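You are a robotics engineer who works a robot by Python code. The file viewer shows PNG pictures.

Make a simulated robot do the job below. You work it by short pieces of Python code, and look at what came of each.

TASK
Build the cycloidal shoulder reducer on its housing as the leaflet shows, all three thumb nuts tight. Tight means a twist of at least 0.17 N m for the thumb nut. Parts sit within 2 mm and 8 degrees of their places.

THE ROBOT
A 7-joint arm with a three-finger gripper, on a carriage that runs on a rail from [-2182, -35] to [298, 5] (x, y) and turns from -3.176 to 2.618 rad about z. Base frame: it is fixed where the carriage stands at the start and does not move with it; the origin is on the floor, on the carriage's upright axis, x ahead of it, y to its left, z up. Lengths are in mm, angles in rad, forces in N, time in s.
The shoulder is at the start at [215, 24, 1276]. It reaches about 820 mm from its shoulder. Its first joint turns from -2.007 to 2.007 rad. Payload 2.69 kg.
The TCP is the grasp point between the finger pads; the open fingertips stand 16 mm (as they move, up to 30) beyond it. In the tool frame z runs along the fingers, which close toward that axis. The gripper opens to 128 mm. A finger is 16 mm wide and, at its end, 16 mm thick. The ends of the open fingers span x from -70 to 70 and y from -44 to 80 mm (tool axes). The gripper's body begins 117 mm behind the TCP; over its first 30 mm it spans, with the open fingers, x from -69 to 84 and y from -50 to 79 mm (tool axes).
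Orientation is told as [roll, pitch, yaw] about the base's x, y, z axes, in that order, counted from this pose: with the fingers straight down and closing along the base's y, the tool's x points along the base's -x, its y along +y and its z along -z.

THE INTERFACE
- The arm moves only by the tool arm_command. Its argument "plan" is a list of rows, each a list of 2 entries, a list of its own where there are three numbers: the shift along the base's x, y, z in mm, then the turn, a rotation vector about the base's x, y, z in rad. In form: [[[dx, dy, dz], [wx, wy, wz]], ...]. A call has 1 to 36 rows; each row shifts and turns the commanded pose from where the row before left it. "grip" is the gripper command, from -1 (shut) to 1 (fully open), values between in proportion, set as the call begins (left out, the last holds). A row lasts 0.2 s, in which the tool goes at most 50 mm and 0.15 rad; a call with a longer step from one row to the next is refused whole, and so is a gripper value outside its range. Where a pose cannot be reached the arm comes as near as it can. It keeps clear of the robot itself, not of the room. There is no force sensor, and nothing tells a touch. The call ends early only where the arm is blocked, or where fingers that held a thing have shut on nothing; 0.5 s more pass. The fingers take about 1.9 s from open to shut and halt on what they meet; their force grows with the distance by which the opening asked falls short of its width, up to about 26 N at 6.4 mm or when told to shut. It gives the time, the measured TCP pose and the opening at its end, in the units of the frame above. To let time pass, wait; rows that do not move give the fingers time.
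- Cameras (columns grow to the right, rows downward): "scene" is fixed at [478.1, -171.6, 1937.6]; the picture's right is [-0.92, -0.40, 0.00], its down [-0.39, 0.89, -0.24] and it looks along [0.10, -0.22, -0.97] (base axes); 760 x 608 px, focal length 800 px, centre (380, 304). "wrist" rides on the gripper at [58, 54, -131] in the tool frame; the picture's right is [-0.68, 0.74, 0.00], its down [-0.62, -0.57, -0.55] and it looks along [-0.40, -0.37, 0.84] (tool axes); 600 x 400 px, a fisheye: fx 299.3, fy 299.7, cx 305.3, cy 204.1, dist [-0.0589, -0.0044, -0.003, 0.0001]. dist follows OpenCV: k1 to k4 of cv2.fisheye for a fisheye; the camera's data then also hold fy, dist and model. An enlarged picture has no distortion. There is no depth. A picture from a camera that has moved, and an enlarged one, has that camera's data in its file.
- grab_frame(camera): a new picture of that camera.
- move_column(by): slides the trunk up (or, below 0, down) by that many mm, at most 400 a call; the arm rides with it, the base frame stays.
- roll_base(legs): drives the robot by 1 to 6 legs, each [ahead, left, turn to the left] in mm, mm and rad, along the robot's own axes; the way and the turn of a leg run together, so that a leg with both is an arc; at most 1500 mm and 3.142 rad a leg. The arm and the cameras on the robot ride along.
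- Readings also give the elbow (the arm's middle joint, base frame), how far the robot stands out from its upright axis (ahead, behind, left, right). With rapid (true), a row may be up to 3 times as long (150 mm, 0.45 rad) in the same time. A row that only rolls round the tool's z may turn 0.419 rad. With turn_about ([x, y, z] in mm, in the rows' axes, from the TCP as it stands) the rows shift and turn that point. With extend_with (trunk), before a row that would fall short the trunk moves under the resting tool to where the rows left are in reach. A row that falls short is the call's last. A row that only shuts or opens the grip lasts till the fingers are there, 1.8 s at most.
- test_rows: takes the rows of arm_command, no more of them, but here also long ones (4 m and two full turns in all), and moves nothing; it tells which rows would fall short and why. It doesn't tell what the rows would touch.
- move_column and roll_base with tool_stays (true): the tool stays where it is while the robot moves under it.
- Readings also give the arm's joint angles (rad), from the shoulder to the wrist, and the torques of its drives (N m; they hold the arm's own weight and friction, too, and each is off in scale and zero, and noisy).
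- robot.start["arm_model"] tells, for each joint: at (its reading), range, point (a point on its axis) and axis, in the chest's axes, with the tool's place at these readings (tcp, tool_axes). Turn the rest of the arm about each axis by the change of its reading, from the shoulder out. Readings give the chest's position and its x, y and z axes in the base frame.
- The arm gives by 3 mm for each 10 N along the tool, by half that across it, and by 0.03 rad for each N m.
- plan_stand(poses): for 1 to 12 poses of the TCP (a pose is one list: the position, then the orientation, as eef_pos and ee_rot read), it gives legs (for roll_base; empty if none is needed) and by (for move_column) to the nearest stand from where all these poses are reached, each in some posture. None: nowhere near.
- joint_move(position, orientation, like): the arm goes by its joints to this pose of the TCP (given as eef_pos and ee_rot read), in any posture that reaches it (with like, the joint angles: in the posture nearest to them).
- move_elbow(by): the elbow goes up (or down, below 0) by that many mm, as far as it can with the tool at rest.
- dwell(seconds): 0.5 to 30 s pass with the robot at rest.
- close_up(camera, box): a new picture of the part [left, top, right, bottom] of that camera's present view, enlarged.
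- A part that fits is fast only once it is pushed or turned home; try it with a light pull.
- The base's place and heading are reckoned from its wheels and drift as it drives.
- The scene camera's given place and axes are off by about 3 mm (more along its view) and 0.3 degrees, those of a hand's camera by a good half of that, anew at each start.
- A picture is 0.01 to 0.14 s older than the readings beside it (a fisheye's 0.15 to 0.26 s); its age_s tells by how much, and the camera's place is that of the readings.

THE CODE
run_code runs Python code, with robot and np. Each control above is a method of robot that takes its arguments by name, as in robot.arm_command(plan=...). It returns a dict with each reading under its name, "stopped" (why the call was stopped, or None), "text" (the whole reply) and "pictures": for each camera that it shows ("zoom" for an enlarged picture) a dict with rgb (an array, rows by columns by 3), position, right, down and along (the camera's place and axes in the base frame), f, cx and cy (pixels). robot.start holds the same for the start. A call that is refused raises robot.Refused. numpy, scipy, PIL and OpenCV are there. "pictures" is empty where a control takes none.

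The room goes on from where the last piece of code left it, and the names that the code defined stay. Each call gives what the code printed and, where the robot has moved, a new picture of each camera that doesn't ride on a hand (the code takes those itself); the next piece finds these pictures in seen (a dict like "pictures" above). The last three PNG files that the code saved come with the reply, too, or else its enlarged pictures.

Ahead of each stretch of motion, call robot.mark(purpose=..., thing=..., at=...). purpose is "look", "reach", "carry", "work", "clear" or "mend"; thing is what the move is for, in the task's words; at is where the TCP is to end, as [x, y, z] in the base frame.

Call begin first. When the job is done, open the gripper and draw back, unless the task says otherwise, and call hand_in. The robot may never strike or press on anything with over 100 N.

Request:
begin()

```text
The code runs in /workdir/runs/start0.
time_s: 0.0
eef_pos: [575.5, 10.2, 1224.3]
ee_rot: [0.0, -0.001, 0.001]
grip_width: 127.7
joint angles: [-0.154, 0.192, 0.347, 1.588, -0.41, 1.429, -0.447]
joint torques: [1.1, 0.65, -11.71, -5.87, -0.15, -0.07, -0.02]
elbow: [346.2, 19.2, 1551.4]
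trunk travel left (down, up): [-913.0, 77.0]
robot x, y, heading: [-3.4, -0.1, -0.0]
stands out: [656.0, 2394.0, 236.0, 219.0]
chest position: [0.6, -0.1, 1295.0]
chest axes: [[1.0, 0.0, 0.0], [0.0, 1.0, 0.0], [0.0, 0.0, 1.0]]
at 0 s; pictures: scene
```

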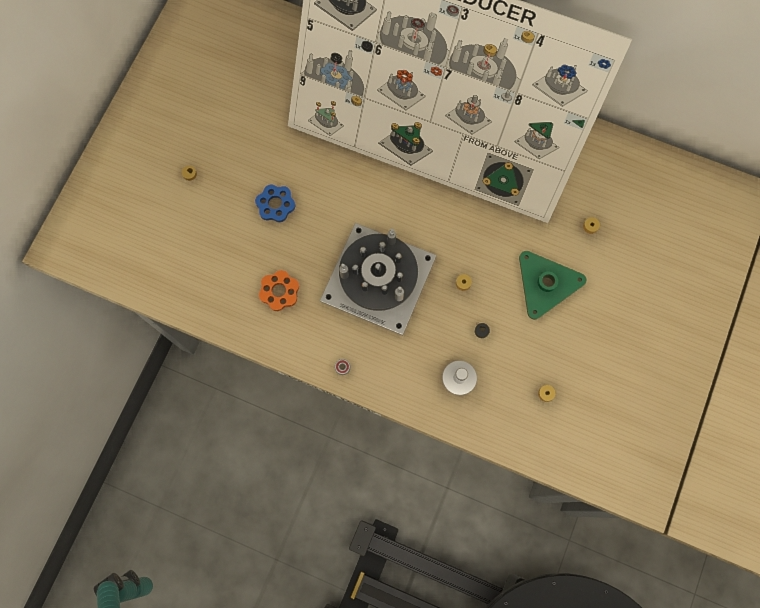

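```python
import json
from PIL import Image
s=robot.start
for k,v in s.items():
    if k not in('pictures',): print(k, v)
for k,v in s['pictures'].items():
    print(k,{a:b for a,b in v.items() if a!='rgb'})
def save(p,name):
    Image.fromarray(np.asarray(p['rgb']).astype(np.uint8)).save(name)
r=robot.close_up(camera='scene',box=[280,0,640,230]); print(r['text']); save(r['pictures']['zoom'],'a.png')
r=robot.grab_frame(camera='wrist'); print(r['text']); save(r['pictures']['wrist'],'b.png')
print({a:b for a,b in r['pictures']['wrist'].items() if a!='rgb'})
```

```text
stopped None
text time_s: 0.0
eef_pos: [575.5, 10.2, 1224.3]
ee_rot: [0.0, -0.001, 0.001]
grip_width: 127.7
joint angles: [-0.154, 0.192, 0.347, 1.588, -0.41, 1.429, -0.447]
joint torques: [1.1, 0.65, -11.71, -5.87, -0.15, -0.07, -0.02]
elbow: [346.2, 19.2, 1551.4]
trunk travel left (down, up): [-913.0, 77.0]
robot x, y, heading: [-3.4, -0.1, -0.0]
stands out: [656.0, 2394.0, 236.0, 219.0]
chest position: [0.6, -0.1, 1295.0]
chest axes: [[1.0, 0.0, 0.0], [0.0, 1.0, 0.0], [0.0, 0.0, 1.0]]
time_s 0.0
eef_pos [575.5, 10.2, 1224.3]
ee_rot [0.0, -0.001, 0.001]
grip_width 127.7
joint angles [-0.154, 0.192, 0.347, 1.588, -0.41, 1.429, -0.447]
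joint torques [1.1, 0.65, -11.71, -5.87, -0.15, -0.07, -0.02]
elbow [346.2, 19.2, 1551.4]
trunk travel left (down, up) [-913.0, 77.0]
robot x, y, heading [-3.4, -0.1, -0.0]
stands out [656.0, 2394.0, 236.0, 219.0]
chest position [0.6, -0.1, 1295.0]
chest axes [[1.0, 0.0, 0.0], [0.0, 1.0, 0.0], [0.0, 0.0, 1.0]]
arm_model {'at': [-0.15359, 0.19111, 0.3468, 1.58773, -0.40963, 1.4296, -0.44715], 'range': [[-1.95477, 1.95477], [-2.35619, 2.35619], [-0.31416, 2.70526], [0.03491, 2.56563], [-2.86234, 2.86234], [-2.86234, 2.86234], [-3.00197, 3.00197]], 'point': [[60.0, 0.0, -100.0], [215.2, 24.0, -20.0], [215.2, 24.0, 0.0], [345.7, 19.1, 258.2], [427.9, 16.0, 264.4], [575.9, 10.4, 208.1], [575.9, 10.4, 138.1]], 'axis': [[0.0, 0.0, -1.0], [0.0, 0.0, -1.0], [0.0376, 0.9993, 0.0], [0.0376, 0.9993, 0.0], [0.9339, -0.0352, -0.3558], [0.3744, 0.7808, -0.5002], [0.0, 0.0, -1.0]], 'slides': [False, False, False, False, False, False, False], 'tcp': [575.9, 10.4, -71.9], 'tool_axes': [[-1.0, 0.0, 0.0], [0.0, 1.0, 0.0], [0.0, 0.0, -1.0]]}
scene {'position': array([ 478.1, -171.6, 1937.6]), 'right': array([-0.9152, -0.4031,  0.    ]), 'down': array([-0.3908,  0.8874, -0.2446]), 'along': array([ 0.0986, -0.2239, -0.9696]), 'f': 800.2, 'cx': 380.0, 'cy': 304.0, 'age_s': 0.035}
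wrist {'position': array([ 517.2,   64.5, 1354.5]), 'right': array([6.757e-01, 7.372e-01, 3.000e-04]), 'down': array([ 0.6166, -0.5654,  0.5479]), 'along': array([ 0.4041, -0.37  , -0.8365]), 'f': 299.3, 'cx': 305.3, 'cy': 204.1, 'fy': 299.7, 'dist': array([-0.0589, -0.0044, -0.003 ,  0.0001]), 'model': 'fisheye', 'age_s': 0.204}
2.11 times; it has an f, cx and cy of its own
taken
{'position': array([ 517.2,   64.5, 1354.5]), 'right': array([6.757e-01, 7.372e-01, 3.000e-04]), 'down': array([ 0.6166, -0.5654,  0.5479]), 'along': array([ 0.4041, -0.37  , -0.8365]), 'f': 299.3, 'cx': 305.3, 'cy': 204.1, 'fy': 299.7, 'dist': array([-0.0589, -0.0044, -0.003 ,  0.0001]), 'model': 'fisheye', 'age_s': 0.204}
at 0 s; pictures: a.png, b.png
```

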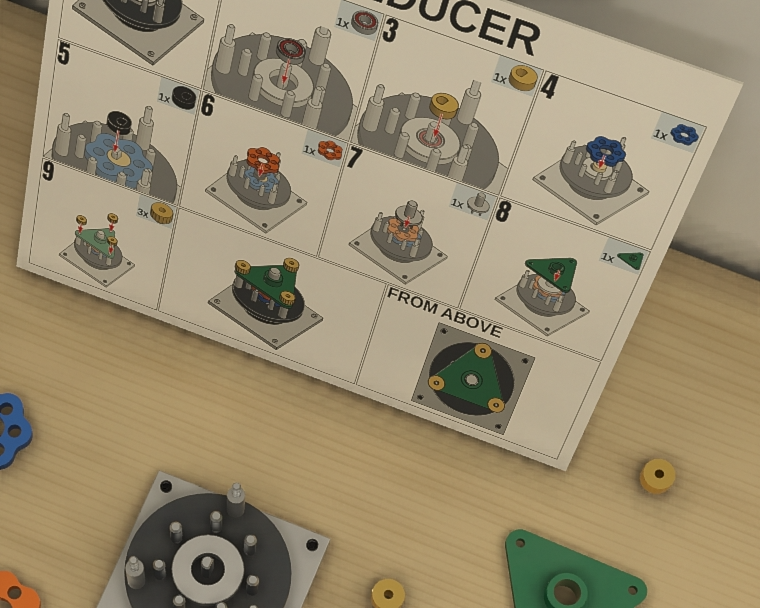

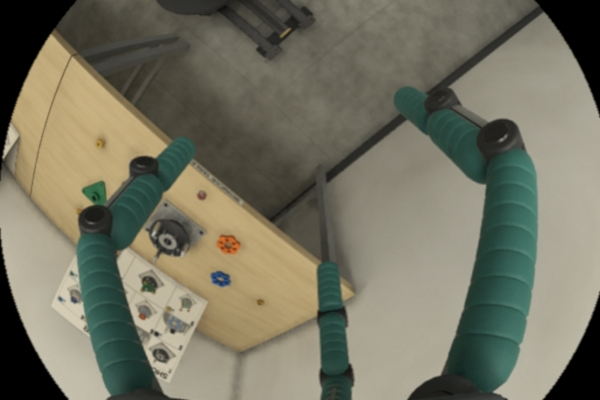

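```python
def zoom(box,name,cam='scene'):
    r=robot.close_up(camera=cam,box=box); p=r['pictures']['zoom']; save(p,name); return p
def zc(u,v,w,name,cam='scene'):
    h=w*0.8 if cam=='scene' else w*2/3
    return zoom([int(u-w/2),int(v-h/2),int(u+w/2),int(v+h/2)],name,cam)
zoom([295,0,415,96],'a.png');zoom([365,0,485,96],'b.png');zoom([435,5,555,101],'c.png')
```

```text
at 0 s; pictures: a.png, b.png, c.png
```

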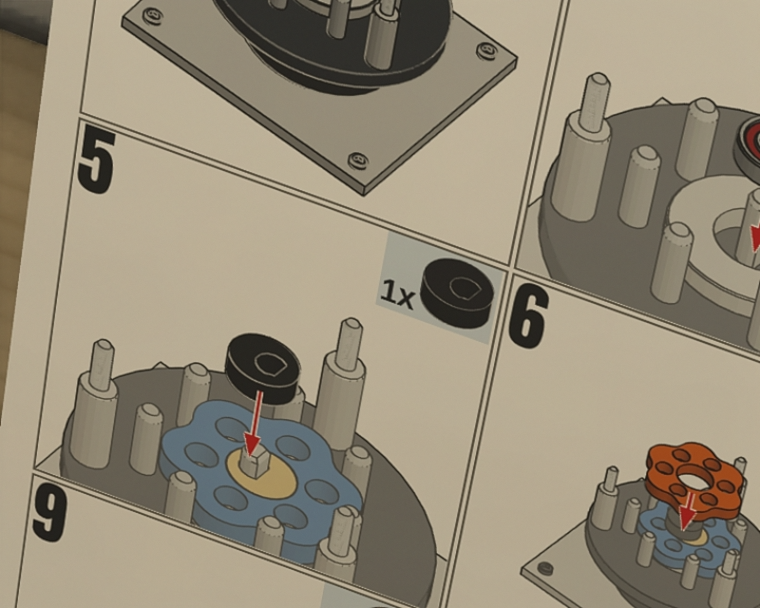

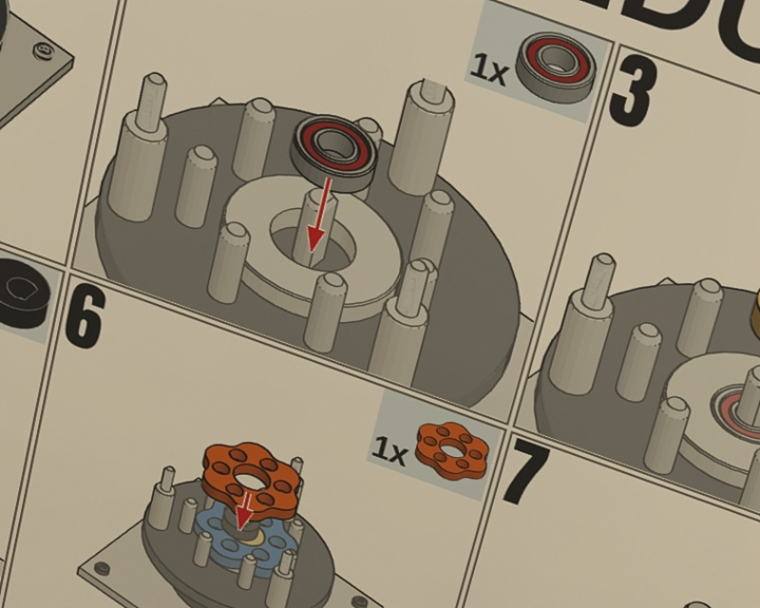

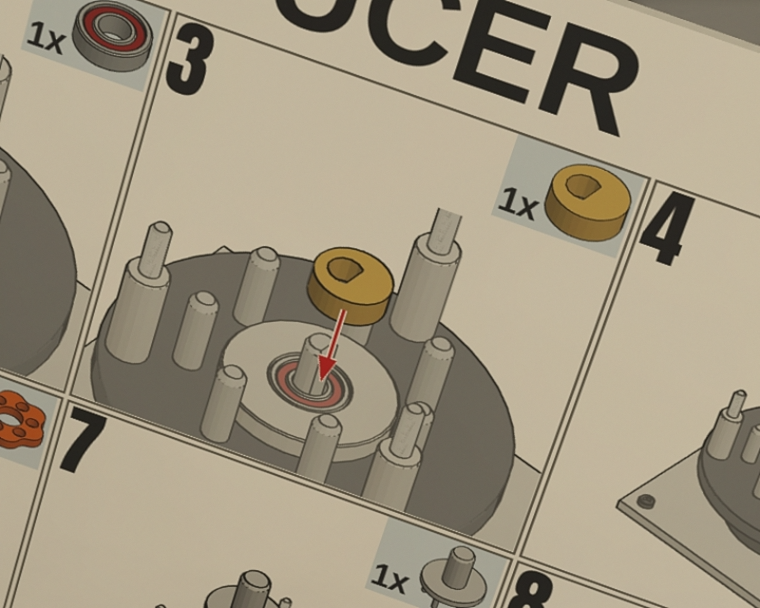

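```python
zoom([515,25,625,113],'a.png');zoom([290,20,400,108],'b.png');zoom([355,40,465,128],'c.png')
```

```text
at 0 s; pictures: a.png, b.png, c.png
```

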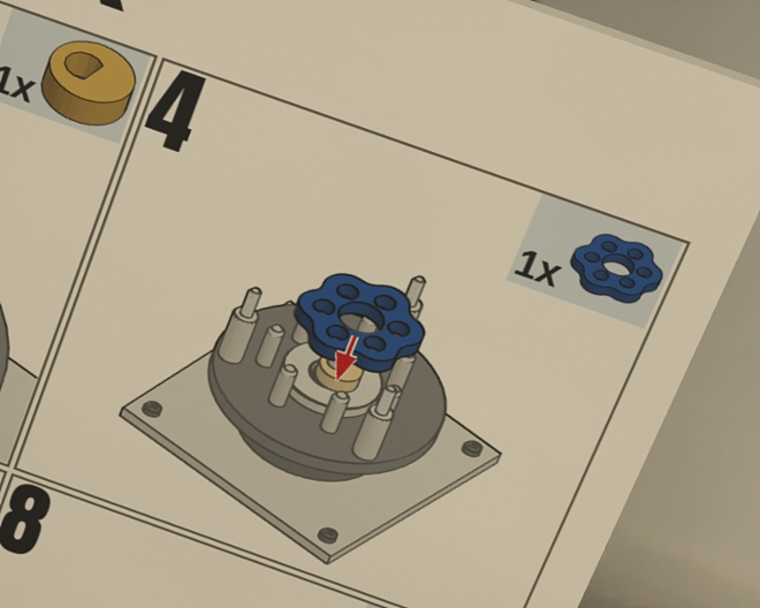

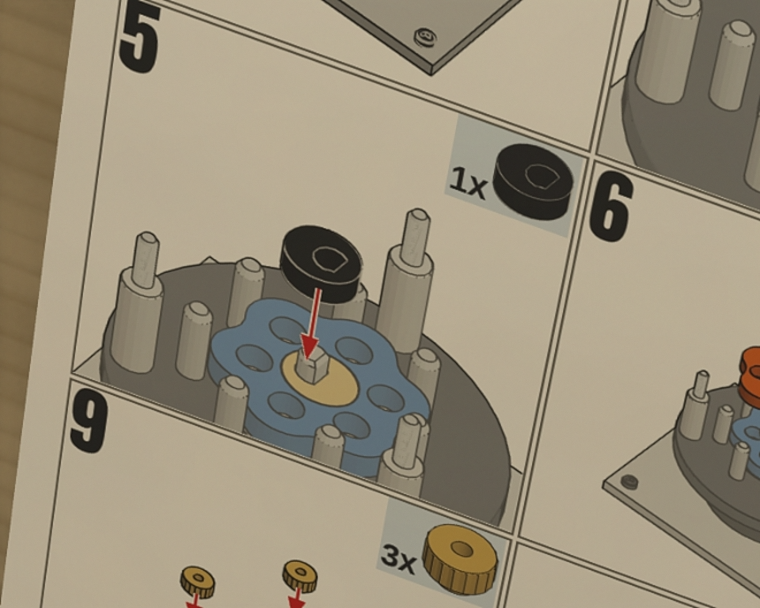

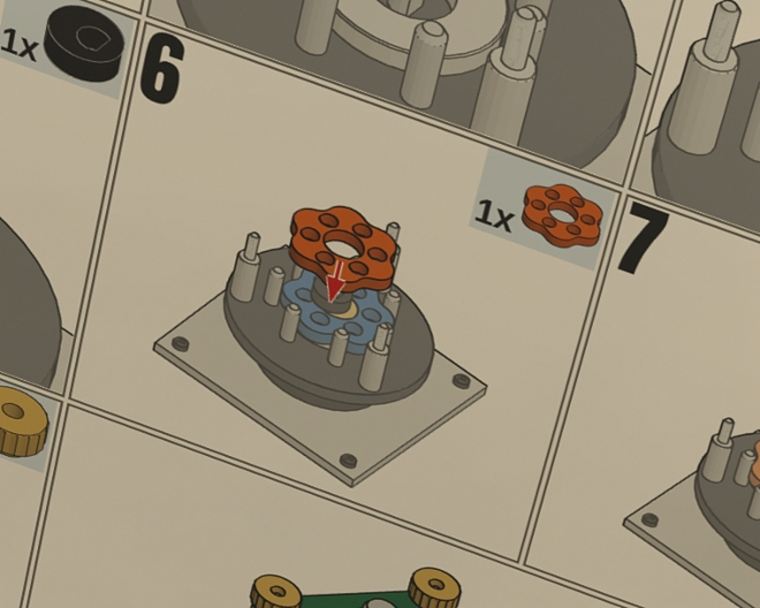

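```python
zoom([425,60,525,140],'a.png');zoom([495,90,595,170],'b.png');zoom([280,70,380,150],'c.png')
```

```text
at 0 s; pictures: a.png, b.png, c.png
```

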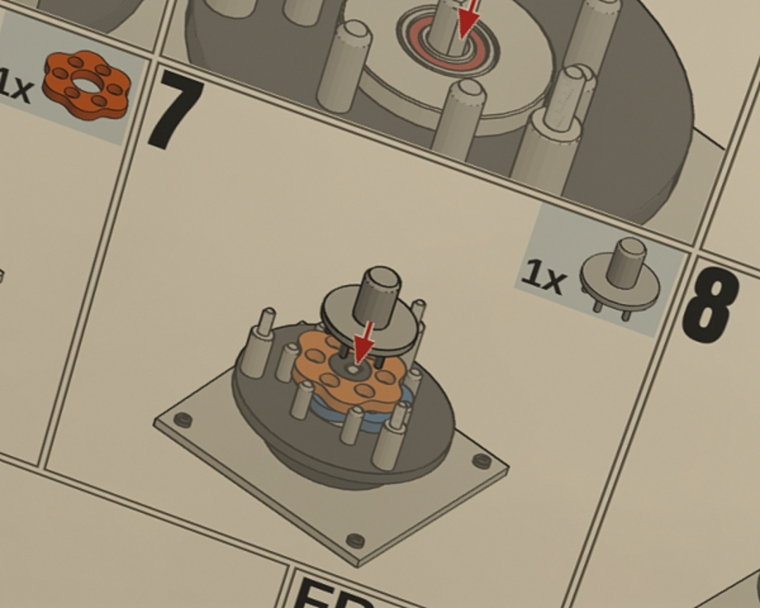

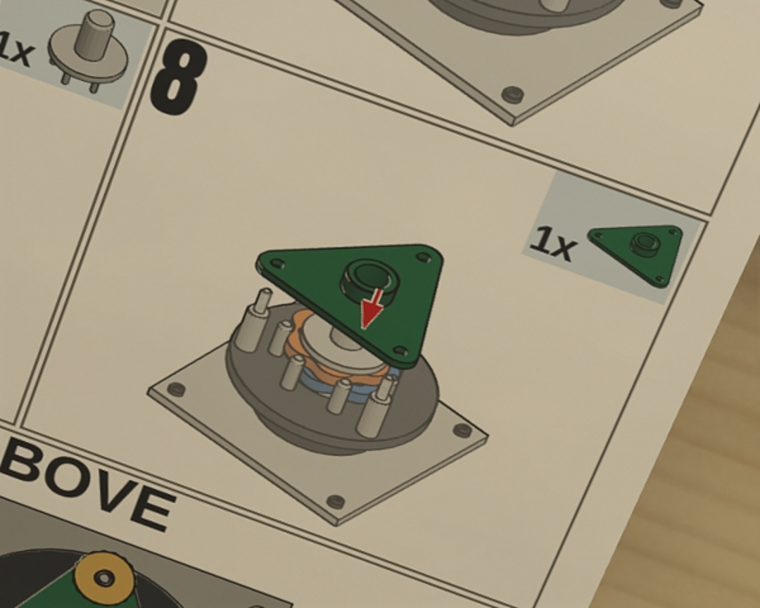

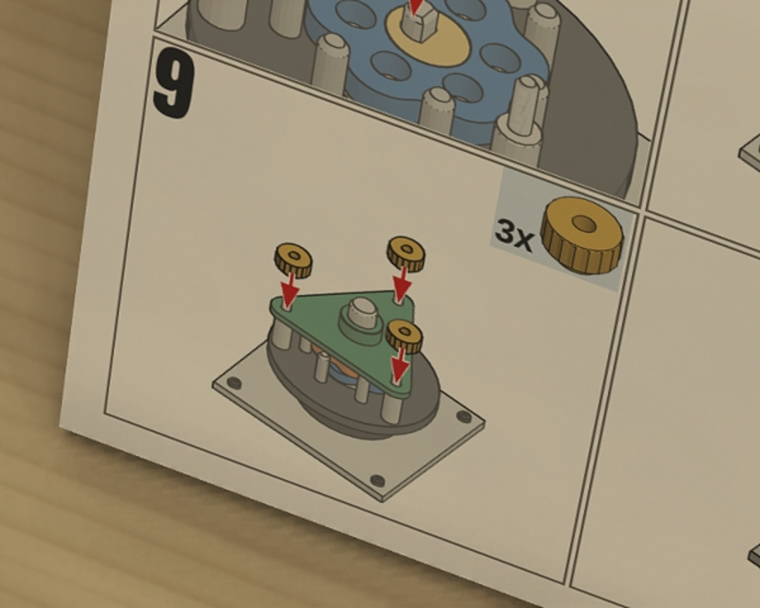

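```python
zoom([355,100,455,180],'a.png');zoom([455,130,555,210],'b.png');pH=zoom([305,218,455,338],'c.png')
```

```text
at 0 s; pictures: a.png, b.png, c.png
```

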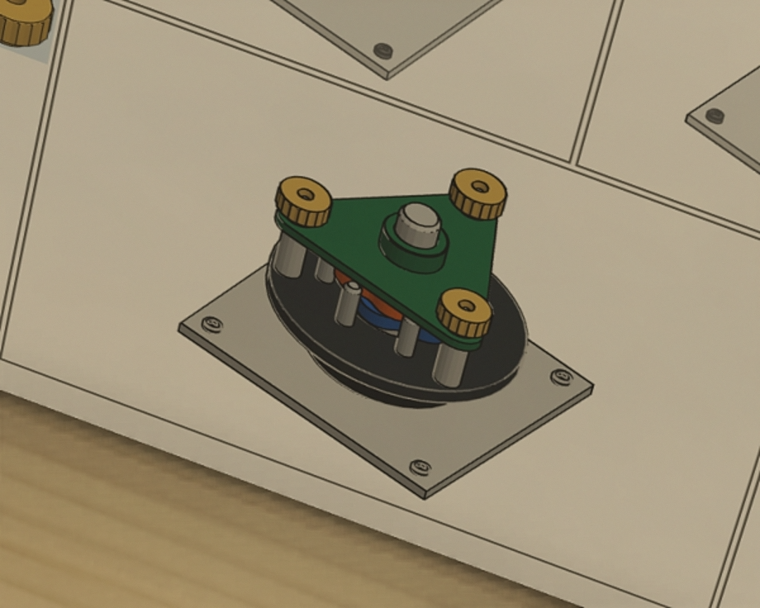

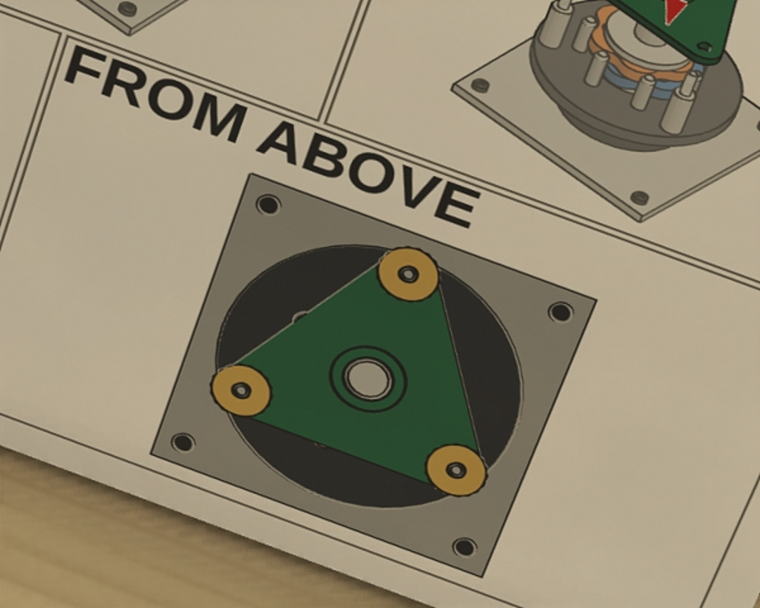

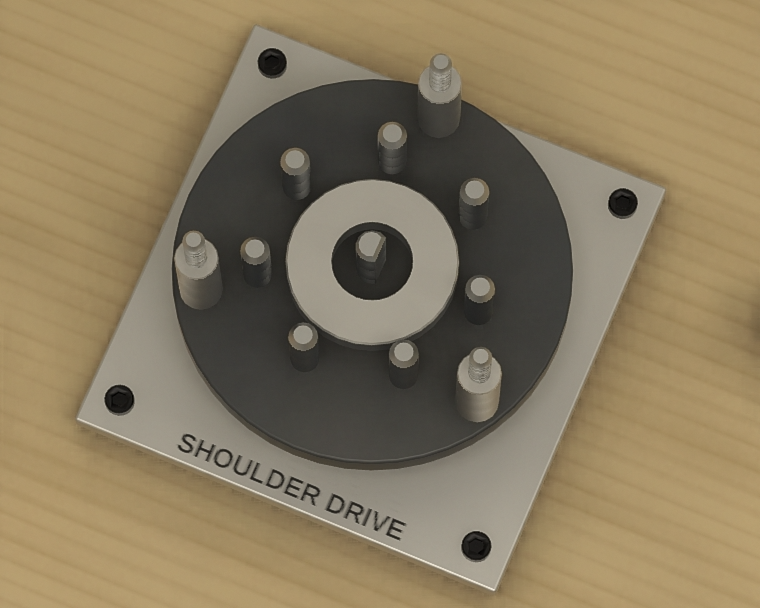

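```python
items={'cam1':(189,173),'blue':(275,203),'orange':(279,290),'bearing':(342,367),'nutA':(464,282),'cam2':(482,330),'out':(460,377),'nutB':(547,393),'nutC':(592,225),'cover':(551,284),'shaft':(378,268)}
Z={}
for k,(u,v) in items.items():
    w={'blue':60,'orange':60,'out':60,'cover':100}.get(k,40)
    Z[k]=robot.close_up(camera='scene',box=[u-w//2,v-int(w*.4),u+w//2,v+int(w*.4)])['pictures']['zoom']
def mosaic(ps,name,n=2):
    ims=[np.asarray(p['rgb'] if isinstance(p,dict) else p) for p in ps]
    while len(ims)%n: ims.append(np.zeros_like(ims[0]))
    Image.fromarray(np.vstack([np.hstack(ims[i:i+n]) for i in range(0,len(ims),n)]).astype(np.uint8)).save(name)
mosaic([Z[k] for k in ['cam1','cam2','shaft','bearing']],'a.png')
mosaic([Z[k] for k in ['blue','orange','out','cover']],'b.png')
mosaic([Z[k] for k in ['nutA','nutB','nutC']],'c.png')
print({a:b for a,b in Z['cam1'].items() if a!='rgb'})
```

```text
{'position': array([ 478.1, -171.6, 1937.6]), 'right': array([-0.9152, -0.4031,  0.    ]), 'down': array([-0.3908,  0.8874, -0.2446]), 'along': array([ 0.0986, -0.2239, -0.9696]), 'f': 12804.0, 'cx': 3436.0, 'cy': 2400.0, 'age_s': 0.035}
at 0 s; pictures: a.png, b.png, c.png
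```

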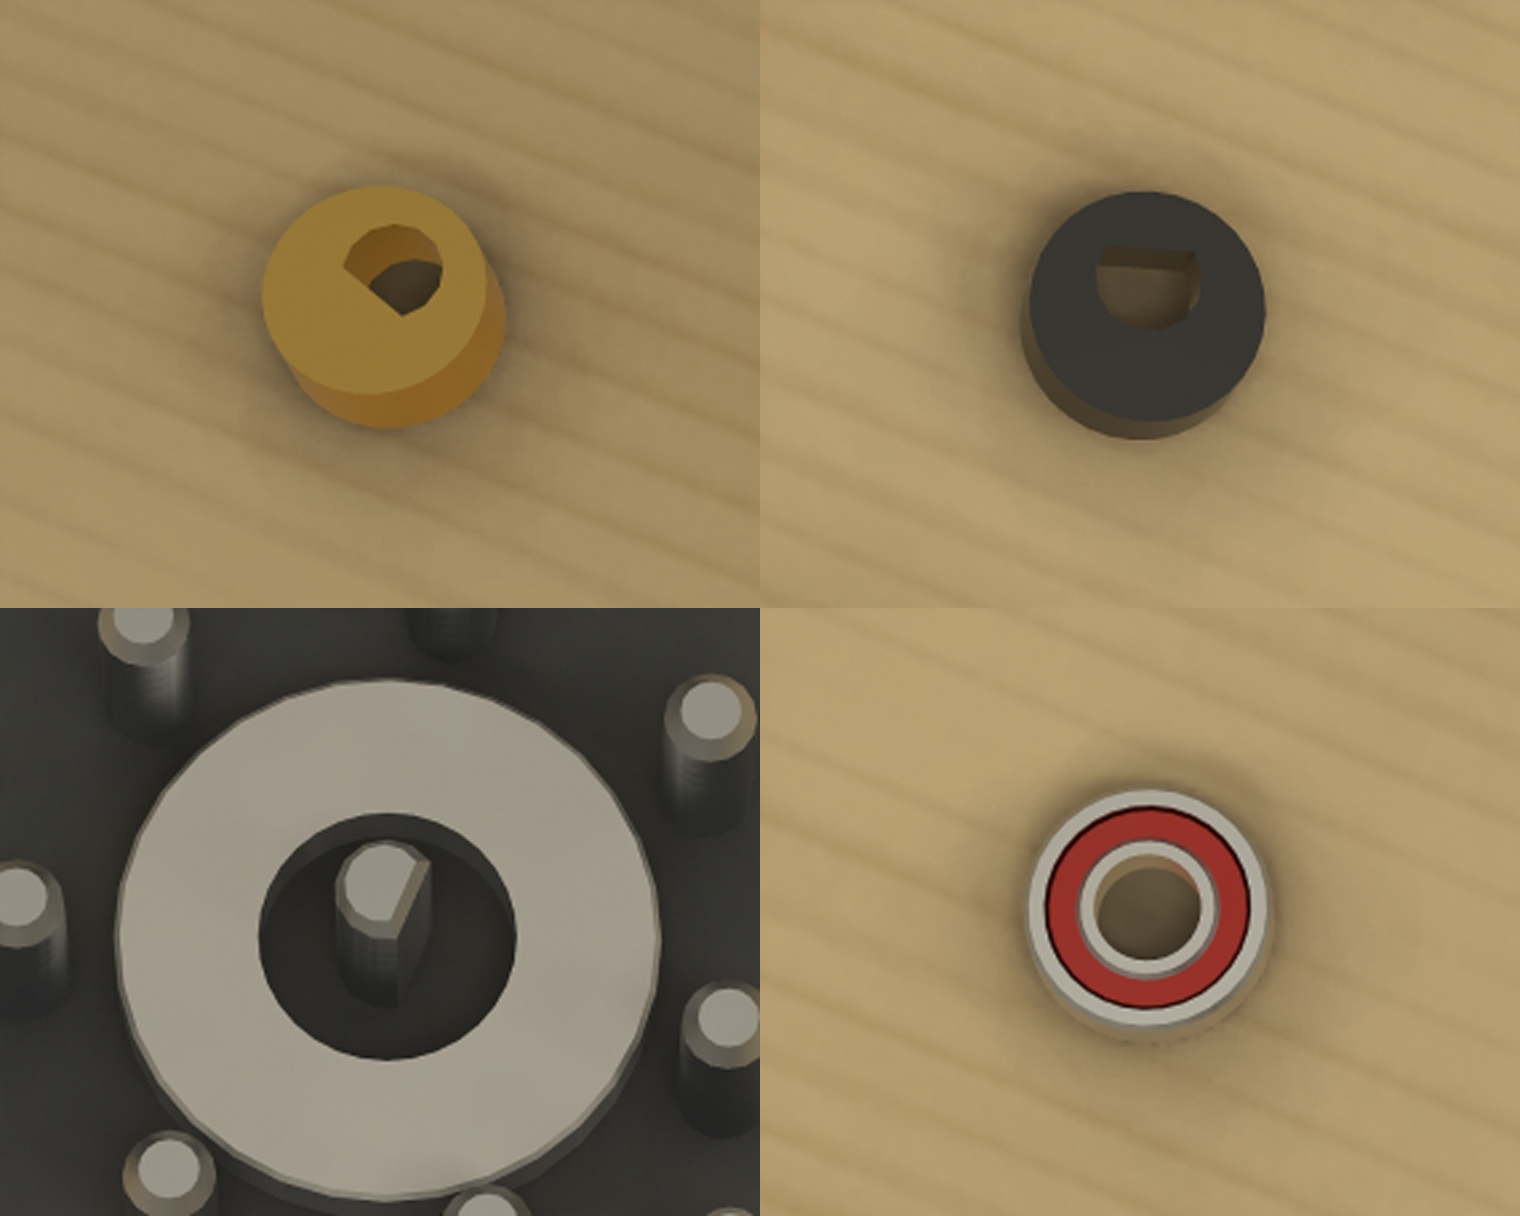

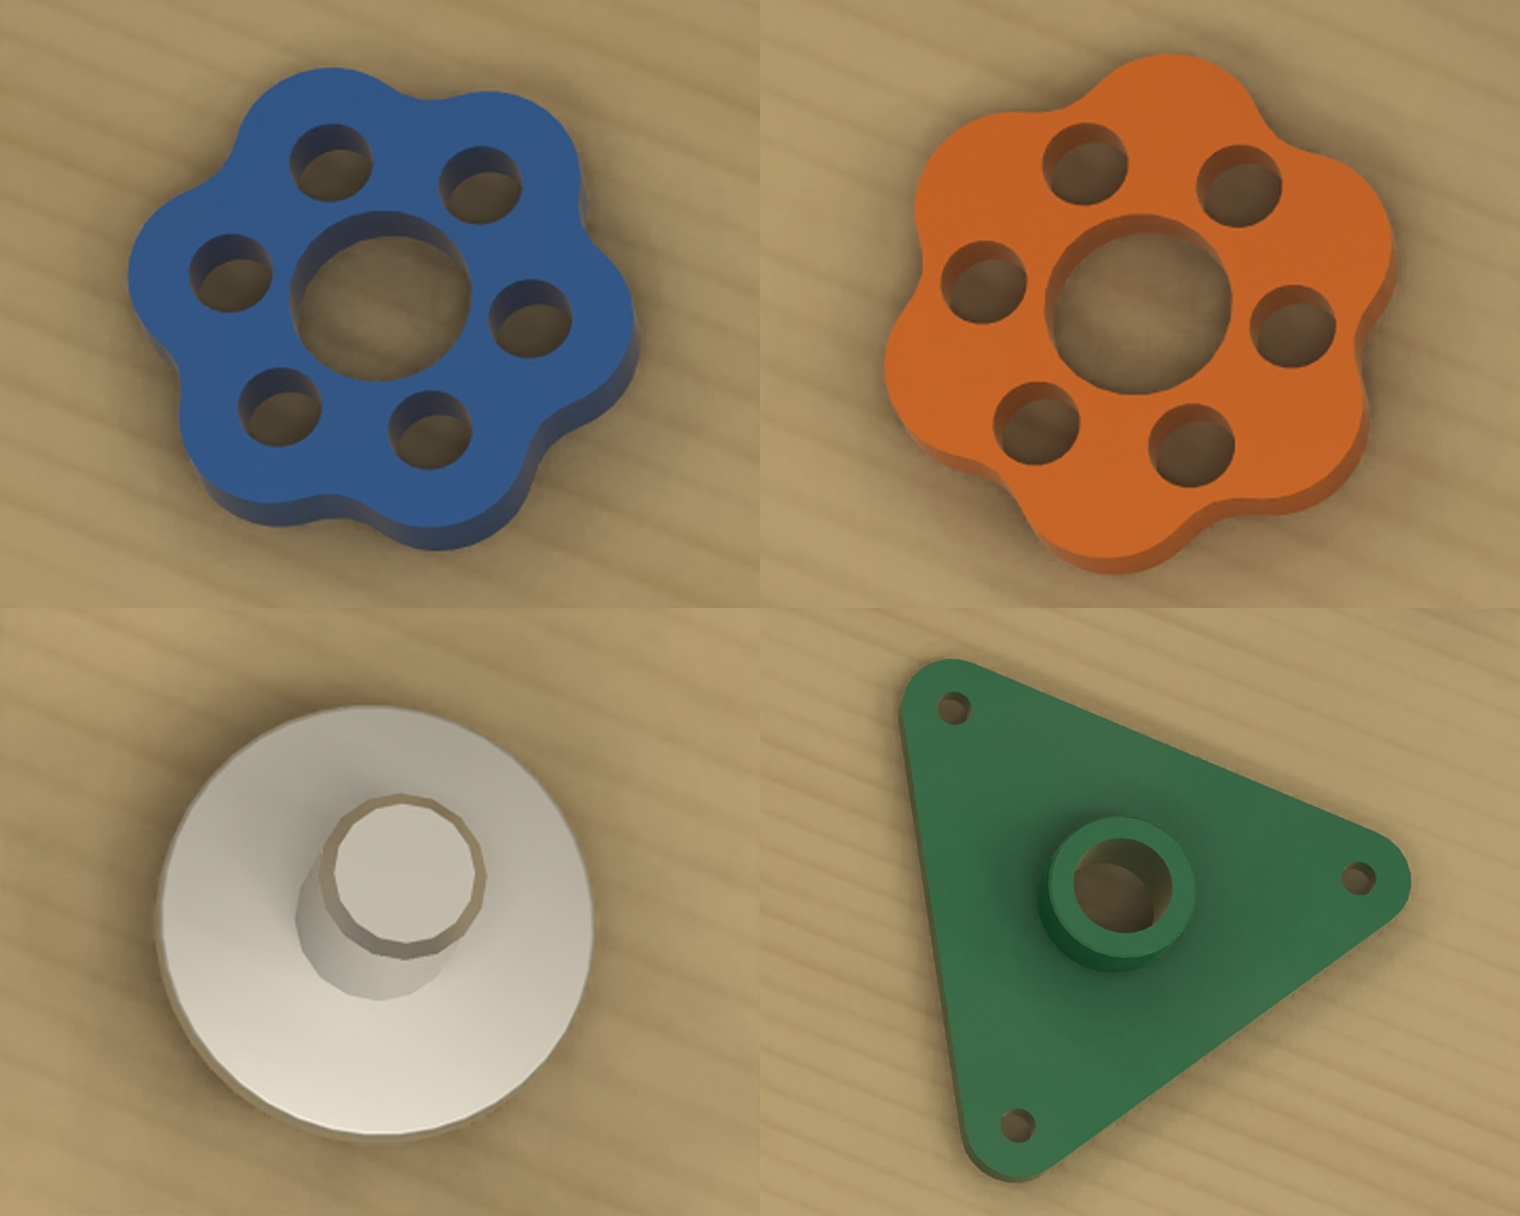

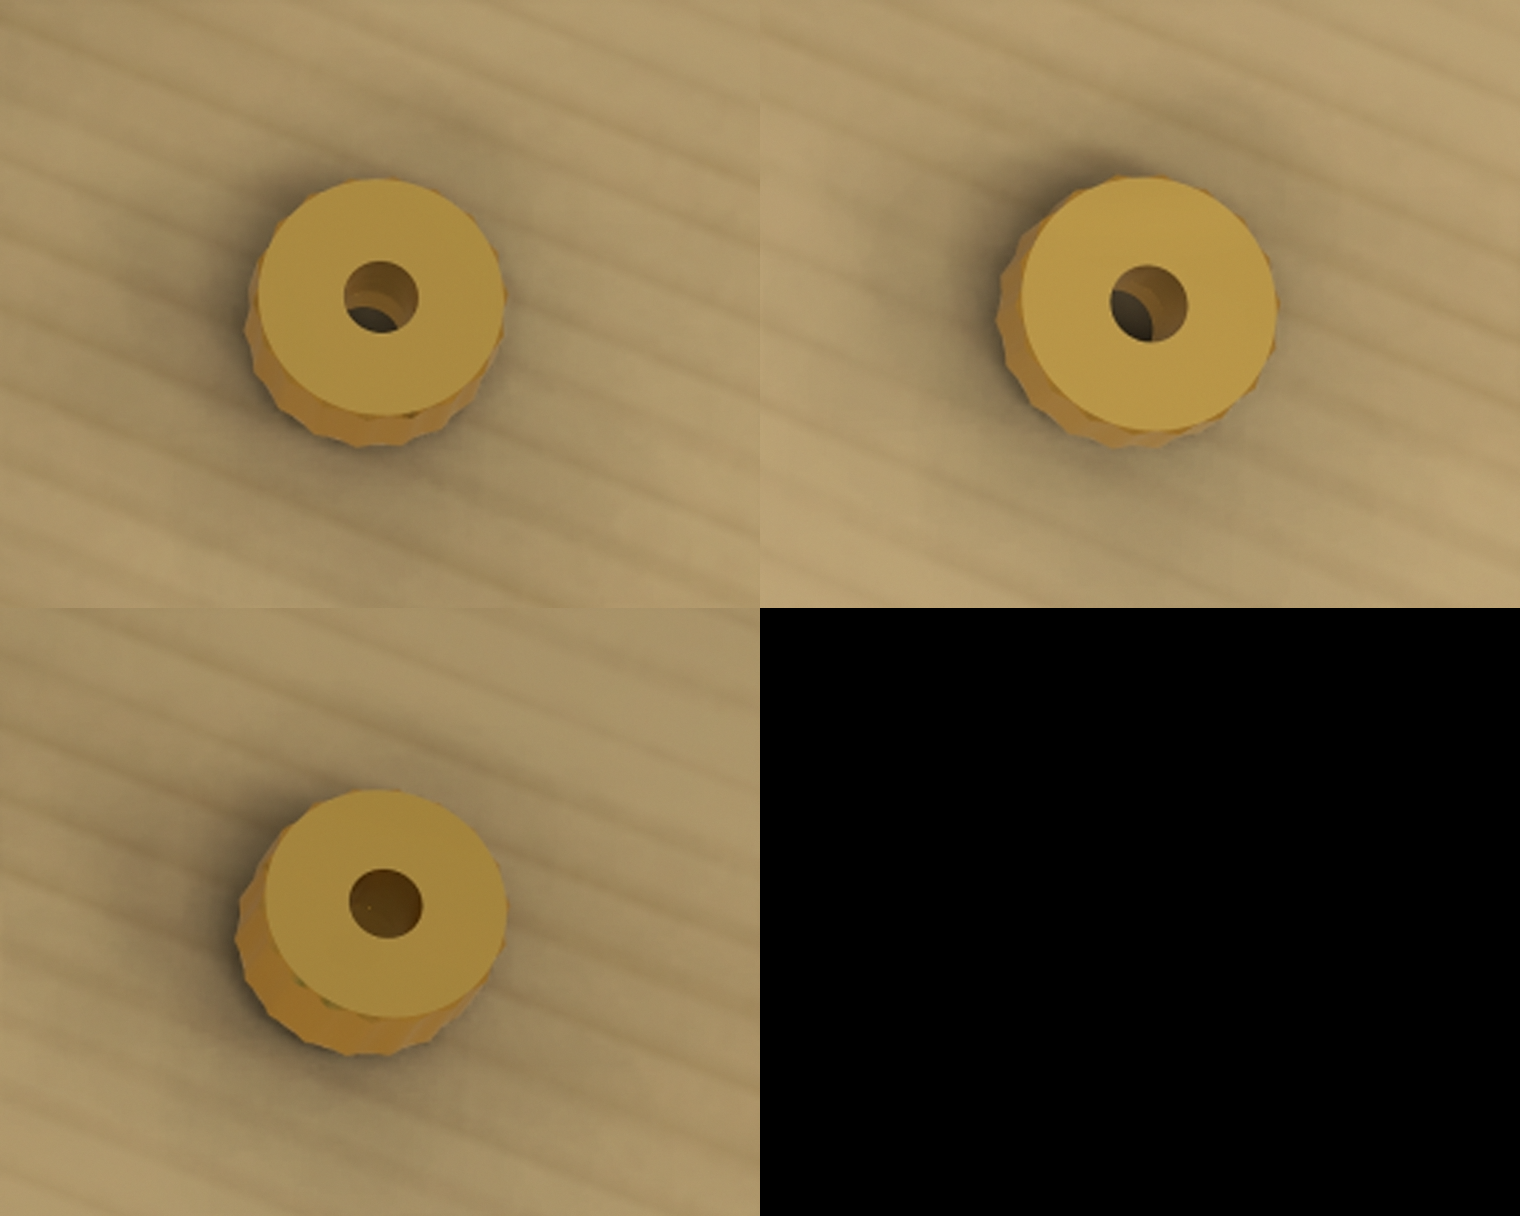

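```python
W0={}
W0['h']=zoom([130,170,280,270],'a.png','wrist')
W0['l']=zoom([50,250,230,390],'b.png','wrist')
W0['s']=zoom([170,140,270,220],'c.png','wrist')
for k in W0: print({a:b for a,b in W0[k].items() if a!='rgb'}, W0[k]['rgb'].shape)
```

```text
{'position': array([ 517.2,   64.5, 1354.5]), 'right': array([6.757e-01, 7.372e-01, 3.000e-04]), 'down': array([ 0.6166, -0.5654,  0.5479]), 'along': array([ 0.4041, -0.37  , -0.8365]), 'f': 975.8, 'cx': 682.7, 'cy': 236.6, 'age_s': 0.204} (600, 600, 3)
{'position': array([ 517.2,   64.5, 1354.5]), 'right': array([6.757e-01, 7.372e-01, 3.000e-04]), 'down': array([ 0.6166, -0.5654,  0.5479]), 'along': array([ 0.4041, -0.37  , -0.8365]), 'f': 302.1, 'cx': 647.7, 'cy': -48.0, 'age_s': 0.204} (600, 600, 3)
{'position': array([ 517.2,   64.5, 1354.5]), 'right': array([6.757e-01, 7.372e-01, 3.000e-04]), 'down': array([ 0.6166, -0.5654,  0.5479]), 'along': array([ 0.4041, -0.37  , -0.8365]), 'f': 1559.3, 'cx': 784.8, 'cy': 440.4, 'age_s': 0.204} (600, 600, 3)
at 0 s; pictures: a.png, b.png, c.png
```

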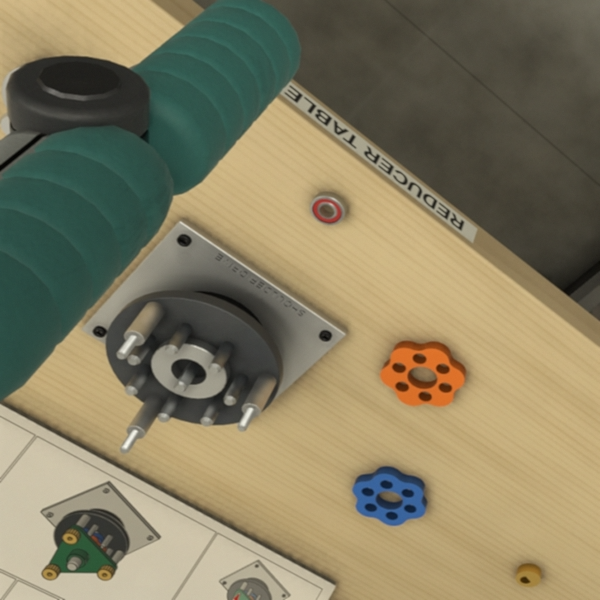

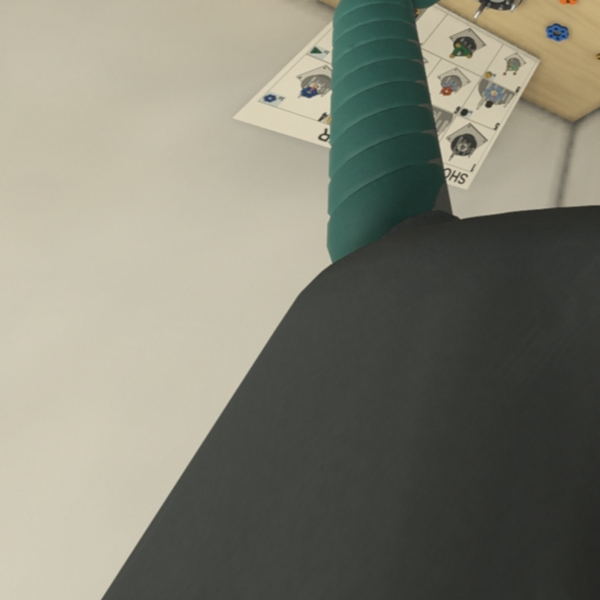

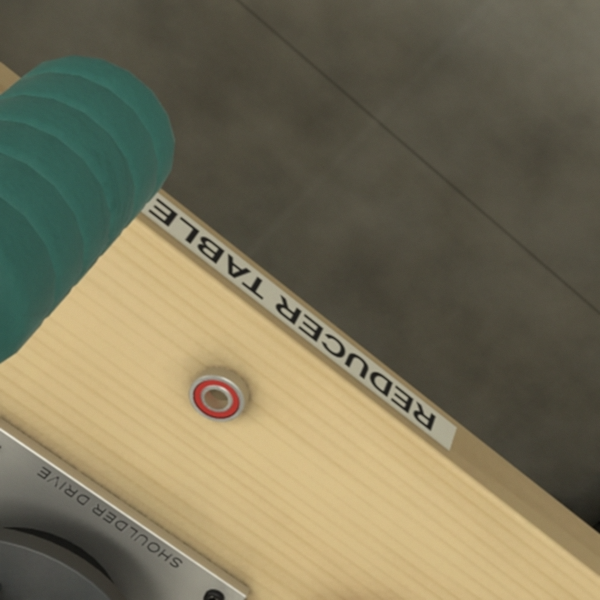

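```python
import cv2
from scipy.spatial.transform import Rotation as Rot
from scipy.optimize import least_squares
np.set_printoptions(precision=2,suppress=True,linewidth=160)
def ray(p,u,v):
    if p.get('model')=='fisheye':
        K=np.array([[p['f'],0,p['cx']],[0,p['fy'],p['cy']],[0,0,1]])
        x,y=cv2.fisheye.undistortPoints(np.array([[[u,v]]],float),K,np.array(p['dist']))[0,0]
    else:
        x=(u-p['cx'])/p['f'];y=(v-p['cy'])/p['f']
    d=p['right']*x+p['down']*y+p['along']
    return np.array(p['position'],float),d/np.linalg.norm(d)
def onz(p,u,v,z):
    o,d=ray(p,u,v); return o+d*(z-o[2])/d[2]
def proj(p,X):
    X=np.asarray(X,float); d=X-p['position']
    M=np.linalg.inv(np.array([p['right'],p['down'],p['along']]).T)
    c=d@M.T
    x=c[...,0]/c[...,2];y=c[...,1]/c[...,2]
    if p.get('model')=='fisheye':
        r=np.hypot(x,y);th=np.arctan(r);k=p['dist']
        td=th*(1+k[0]*th**2+k[1]*th**4+k[2]*th**6+k[3]*th**8);s=td/np.maximum(r,1e-9)
        return np.stack([p['cx']+p['f']*x*s,p['cy']+p['fy']*y*s],-1)
    return np.stack([p['cx']+p['f']*x,p['cy']+p['f']*y],-1)
def tri(obs):
    A=np.zeros((3,3));b=np.zeros(3);rs=[ray(*o) for o in obs]
    for o,d in rs:
        M=np.eye(3)-np.outer(d,d);A+=M;b+=M@o
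    X=np.linalg.solve(A,b)
    return X,[round(float(np.linalg.norm(np.cross(X-o,d))),2) for o,d in rs]
w=W0['h']
for n,a,b in [('screw1',(pH,476,545),(w,184,240)),('screw2',(pH,119,398),(w,325,336)),('screw3',(pH,623,202),(w,99,331)),
 ('corner1',(pH,495,590),(w,184,221)),('corner2',(pH,77,418),(w,346,333)),
 ('stud1',(pH,481,357),(w,121,355)),('stud2',(pH,193,240),(w,243,427)),('stud3',(pH,441,62),(w,126,448)),('shaft',(pH,371,245),(w,182,386)),('boss',(pH,372,261),(w,189,372)),
 ('bearing',(Z['bearing'],387,299),(w,328,209)),('orange',(Z['orange'],378,304),(w,423,376)),('blue',(Z['blue'],380,296),(w,390,498)),('cam1',(Z['cam1'],374,290),(w,528,576))]:
    print(n,*tri([a,b]))
zoom([140,335,190,375],'a.png','wrist')
```

```text
screw1 [ 554.81 -410.41  824.97] [1.03, 1.03]
screw2 [ 664.59 -408.55  825.27] [1.18, 1.18]
screw3 [ 556.33 -519.89  825.4 ] [1.08, 1.08]
corner1 [ 546.09 -401.73  820.08] [2.03, 2.03]
corner2 [ 673.89 -399.23  821.16] [1.33, 1.33]
stud1 [ 568.68 -440.78  903.48] [1.2, 1.2]
stud2 [ 652.25 -439.83  901.57] [1.44, 1.44]
stud3 [ 611.95 -512.94  900.4 ] [1.49, 1.49]
shaft [ 611.56 -464.39  877.58] [1.79, 1.79]
boss [ 610.7  -463.68  865.4 ] [1.52, 1.52]
bearing [ 604.34 -324.4   821.73] [1.03, 1.03]
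orange [ 734.65 -388.84  823.33] [1.32, 1.32]
blue [ 798.35 -508.3   822.56] [1.49, 1.49]
cam1 [ 938.04 -499.97  821.27] [1.26, 1.26]
at 0 s; pictures: a.png
```

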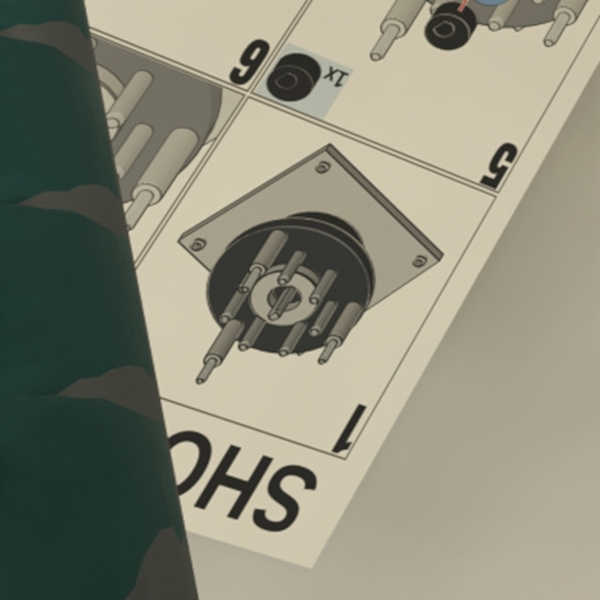

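```python
sc=robot.start['pictures']['scene']
P={}
for k,(u,v) in items.items():
    P[k]=onz(sc,u,v,822 if k!='shaft' else 870); print(k,P[k], round(np.hypot(P[k][0]-298,P[k][1]-5)))
for k in P:
    try:
        r=robot.plan_stand(poses=[[P[k][0],P[k][1],P[k][2]+22,0,0,-0.8]]); print(k,r['text'])
    except Exception as e: print(k,e)
r=robot.plan_stand(poses=[[P[k][0],P[k][1],P[k][2]+22,0,0,-0.8] for k in P if k!='cam1']); print(r['text'])
print([m for m in dir(robot) if not m.startswith('_')])
```

```text
cam1 [ 935.39 -499.19  822.  ] 813
blue [ 796.62 -507.94  822.  ] 715
orange [ 733.45 -389.5   822.  ] 588
bearing [ 603.66 -323.78  822.  ] 449
nutA [ 493.48 -508.31  822.  ] 549
cam2 [ 443.   -452.85  822.  ] 480
out [ 445.99 -377.69  822.  ] 410
nutB [ 326.04 -405.87  822.  ] 412
nutC [ 353.87 -665.18  822.  ] 673
cover [ 377.12 -556.27  822.  ] 567
shaft [ 610.04 -464.3   870.  ] 564
cam1 legs: None
by: None
blue legs: [[294.9, 4.7, 0.0], [0.0, 0.0, -1.047]]
by: -100.0
orange legs: [[284.3, 4.6, 0.0], [0.0, 0.0, -0.262]]
by: -100.0
bearing legs: [[134.3, 2.2, 0.0]]
by: -100.0
nutA legs: [[210.5, 3.4, 0.0], [0.0, 0.0, -0.524]]
by: -100.0
cam2 legs: [[70.2, 1.1, 0.0], [0.0, 0.0, -0.524]]
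by: 0.0
out legs: [[70.2, 1.1, 0.0]]
by: -100.0
nutB legs: [[0.0, 0.0, -0.262]]
by: 0.0
nutC legs: [[284.3, 4.6, 0.0], [0.0, 0.0, -1.571]]
by: -100.0
cover legs: [[59.4, 1.0, 0.0], [0.0, 0.0, -1.047]]
by: -100.0
shaft legs: [[231.0, 3.7, 0.0], [0.0, 0.0, -0.524]]
by: 0.0
legs: [[294.9, 4.7, 0.0], [0.0, 0.0, -1.047]]
by: -100.0
['Refused', 'start']
at 0 s; pictures: scene
```

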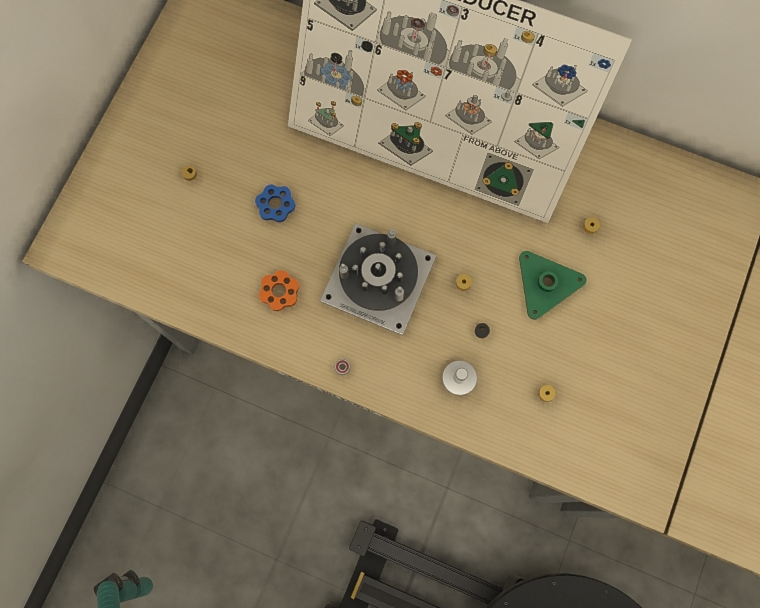

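```python
R0=np.diag([-1.,1,-1])
def rpy2R(r): return Rot.from_euler('xyz',r).as_matrix()@R0
def R2rpy(R): return Rot.from_matrix(R@R0.T).as_euler('xyz')
def Rz(a): return Rot.from_rotvec([0,0,a]).as_matrix()
def leanR(yaw,lean,az):
    ax=np.array([np.sin(az),-np.cos(az),0])
    return Rot.from_rotvec(ax*lean).as_matrix()@Rz(yaw)@R0
az=np.arctan2(P['cam1'][1]-5,P['cam1'][0]-298); print(az, leanR(0,0.3,az)[:,2])
for ld in [5,10,12,14,16,18,20,25,30,40]:
    R=leanR(-0.8,np.radians(ld),az); p=np.array([937,-500,818])-R[:,2]*27
    r=robot.plan_stand(poses=[list(map(float,p))+list(map(float,R2rpy(R)))]); print(ld,r['text'].replace('\n',' '))
for d in [700,715,725,735,745,760]:
    r=robot.plan_stand(poses=[[298+d*np.cos(az),5+d*np.sin(az),845,0,0,-0.8]]); print(d,r['text'].replace('\n',' '))
AM=robot.start['arm_model']
def fk(q):
    R=np.eye(3);t=np.zeros(3);pts=[];axs=[]
    for i in range(7):
        a=np.array(AM['axis'][i]);a=a/np.linalg.norm(a);p=np.array(AM['point'][i])
        pts.append(R@p+t);axs.append(R@a)
        Ri=Rot.from_rotvec(a*(q[i]-AM['at'][i])).as_matrix()
        t=R@(p-Ri@p)+t;R=R@Ri
    return R@np.array(AM['tcp'])+t,R@np.array(AM['tool_axes']).T,np.array(pts),np.array(axs)
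print(fk(robot.start['joint angles'])[:2])
# leaflet corners
wf=robot.start['pictures']['wrist']
print('leaflet bottom',onz(sc,289,126,815),onz(sc,548,222,815))
print('leaflet top right',tri([(sc,631,40),(wf,52,303)]))
print('table corner',onz(sc,23,261,815),onz(sc,668,533,815),onz(sc,165,0,815))
zoom([70,540,170,608],'a.png')
```

```text
-0.6692457582400339 [ 0.23 -0.18 -0.96]
5 legs: None by: None
10 legs: None by: None
12 legs: None by: None
14 legs: None by: None
16 legs: None by: None
18 legs: [[294.9, 4.7, 0.0], [0.0, 0.0, -0.524]] by: -200.0
20 legs: [[294.9, 4.7, 0.0], [0.0, 0.0, -0.524]] by: -100.0
25 legs: [[294.9, 4.7, 0.0], [0.0, 0.0, -0.524]] by: -200.0
30 legs: [[294.9, 4.7, 0.0], [0.0, 0.0, -0.524]] by: -200.0
40 legs: [[294.9, 4.7, 0.0], [0.0, 0.0, -0.524]] by: -100.0
700 legs: [[294.9, 4.7, 0.0], [0.0, 0.0, -0.524]] by: -100.0
715 legs: [[294.9, 4.7, 0.0], [0.0, 0.0, -0.524]] by: -100.0
725 legs: None by: None
735 legs: None by: None
745 legs: None by: None
760 legs: None by: None
(array([575.91,  10.13, -72.03]), array([[-1.,  0., -0.],
       [ 0.,  1., -0.],
       [ 0., -0., -1.]]))
leaflet bottom [ 833.34 -632.15  815.  ] [ 414.52 -646.37  815.  ]
leaflet top right (array([ 420.69, -799.03, 1070.49]), [0.67, 0.67])
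table corner [1097.71 -279.28  815.  ] [ 108.12 -295.81  815.  ] [1109.35 -751.32  815.  ]
at 0 s; pictures: scene, a.png
```

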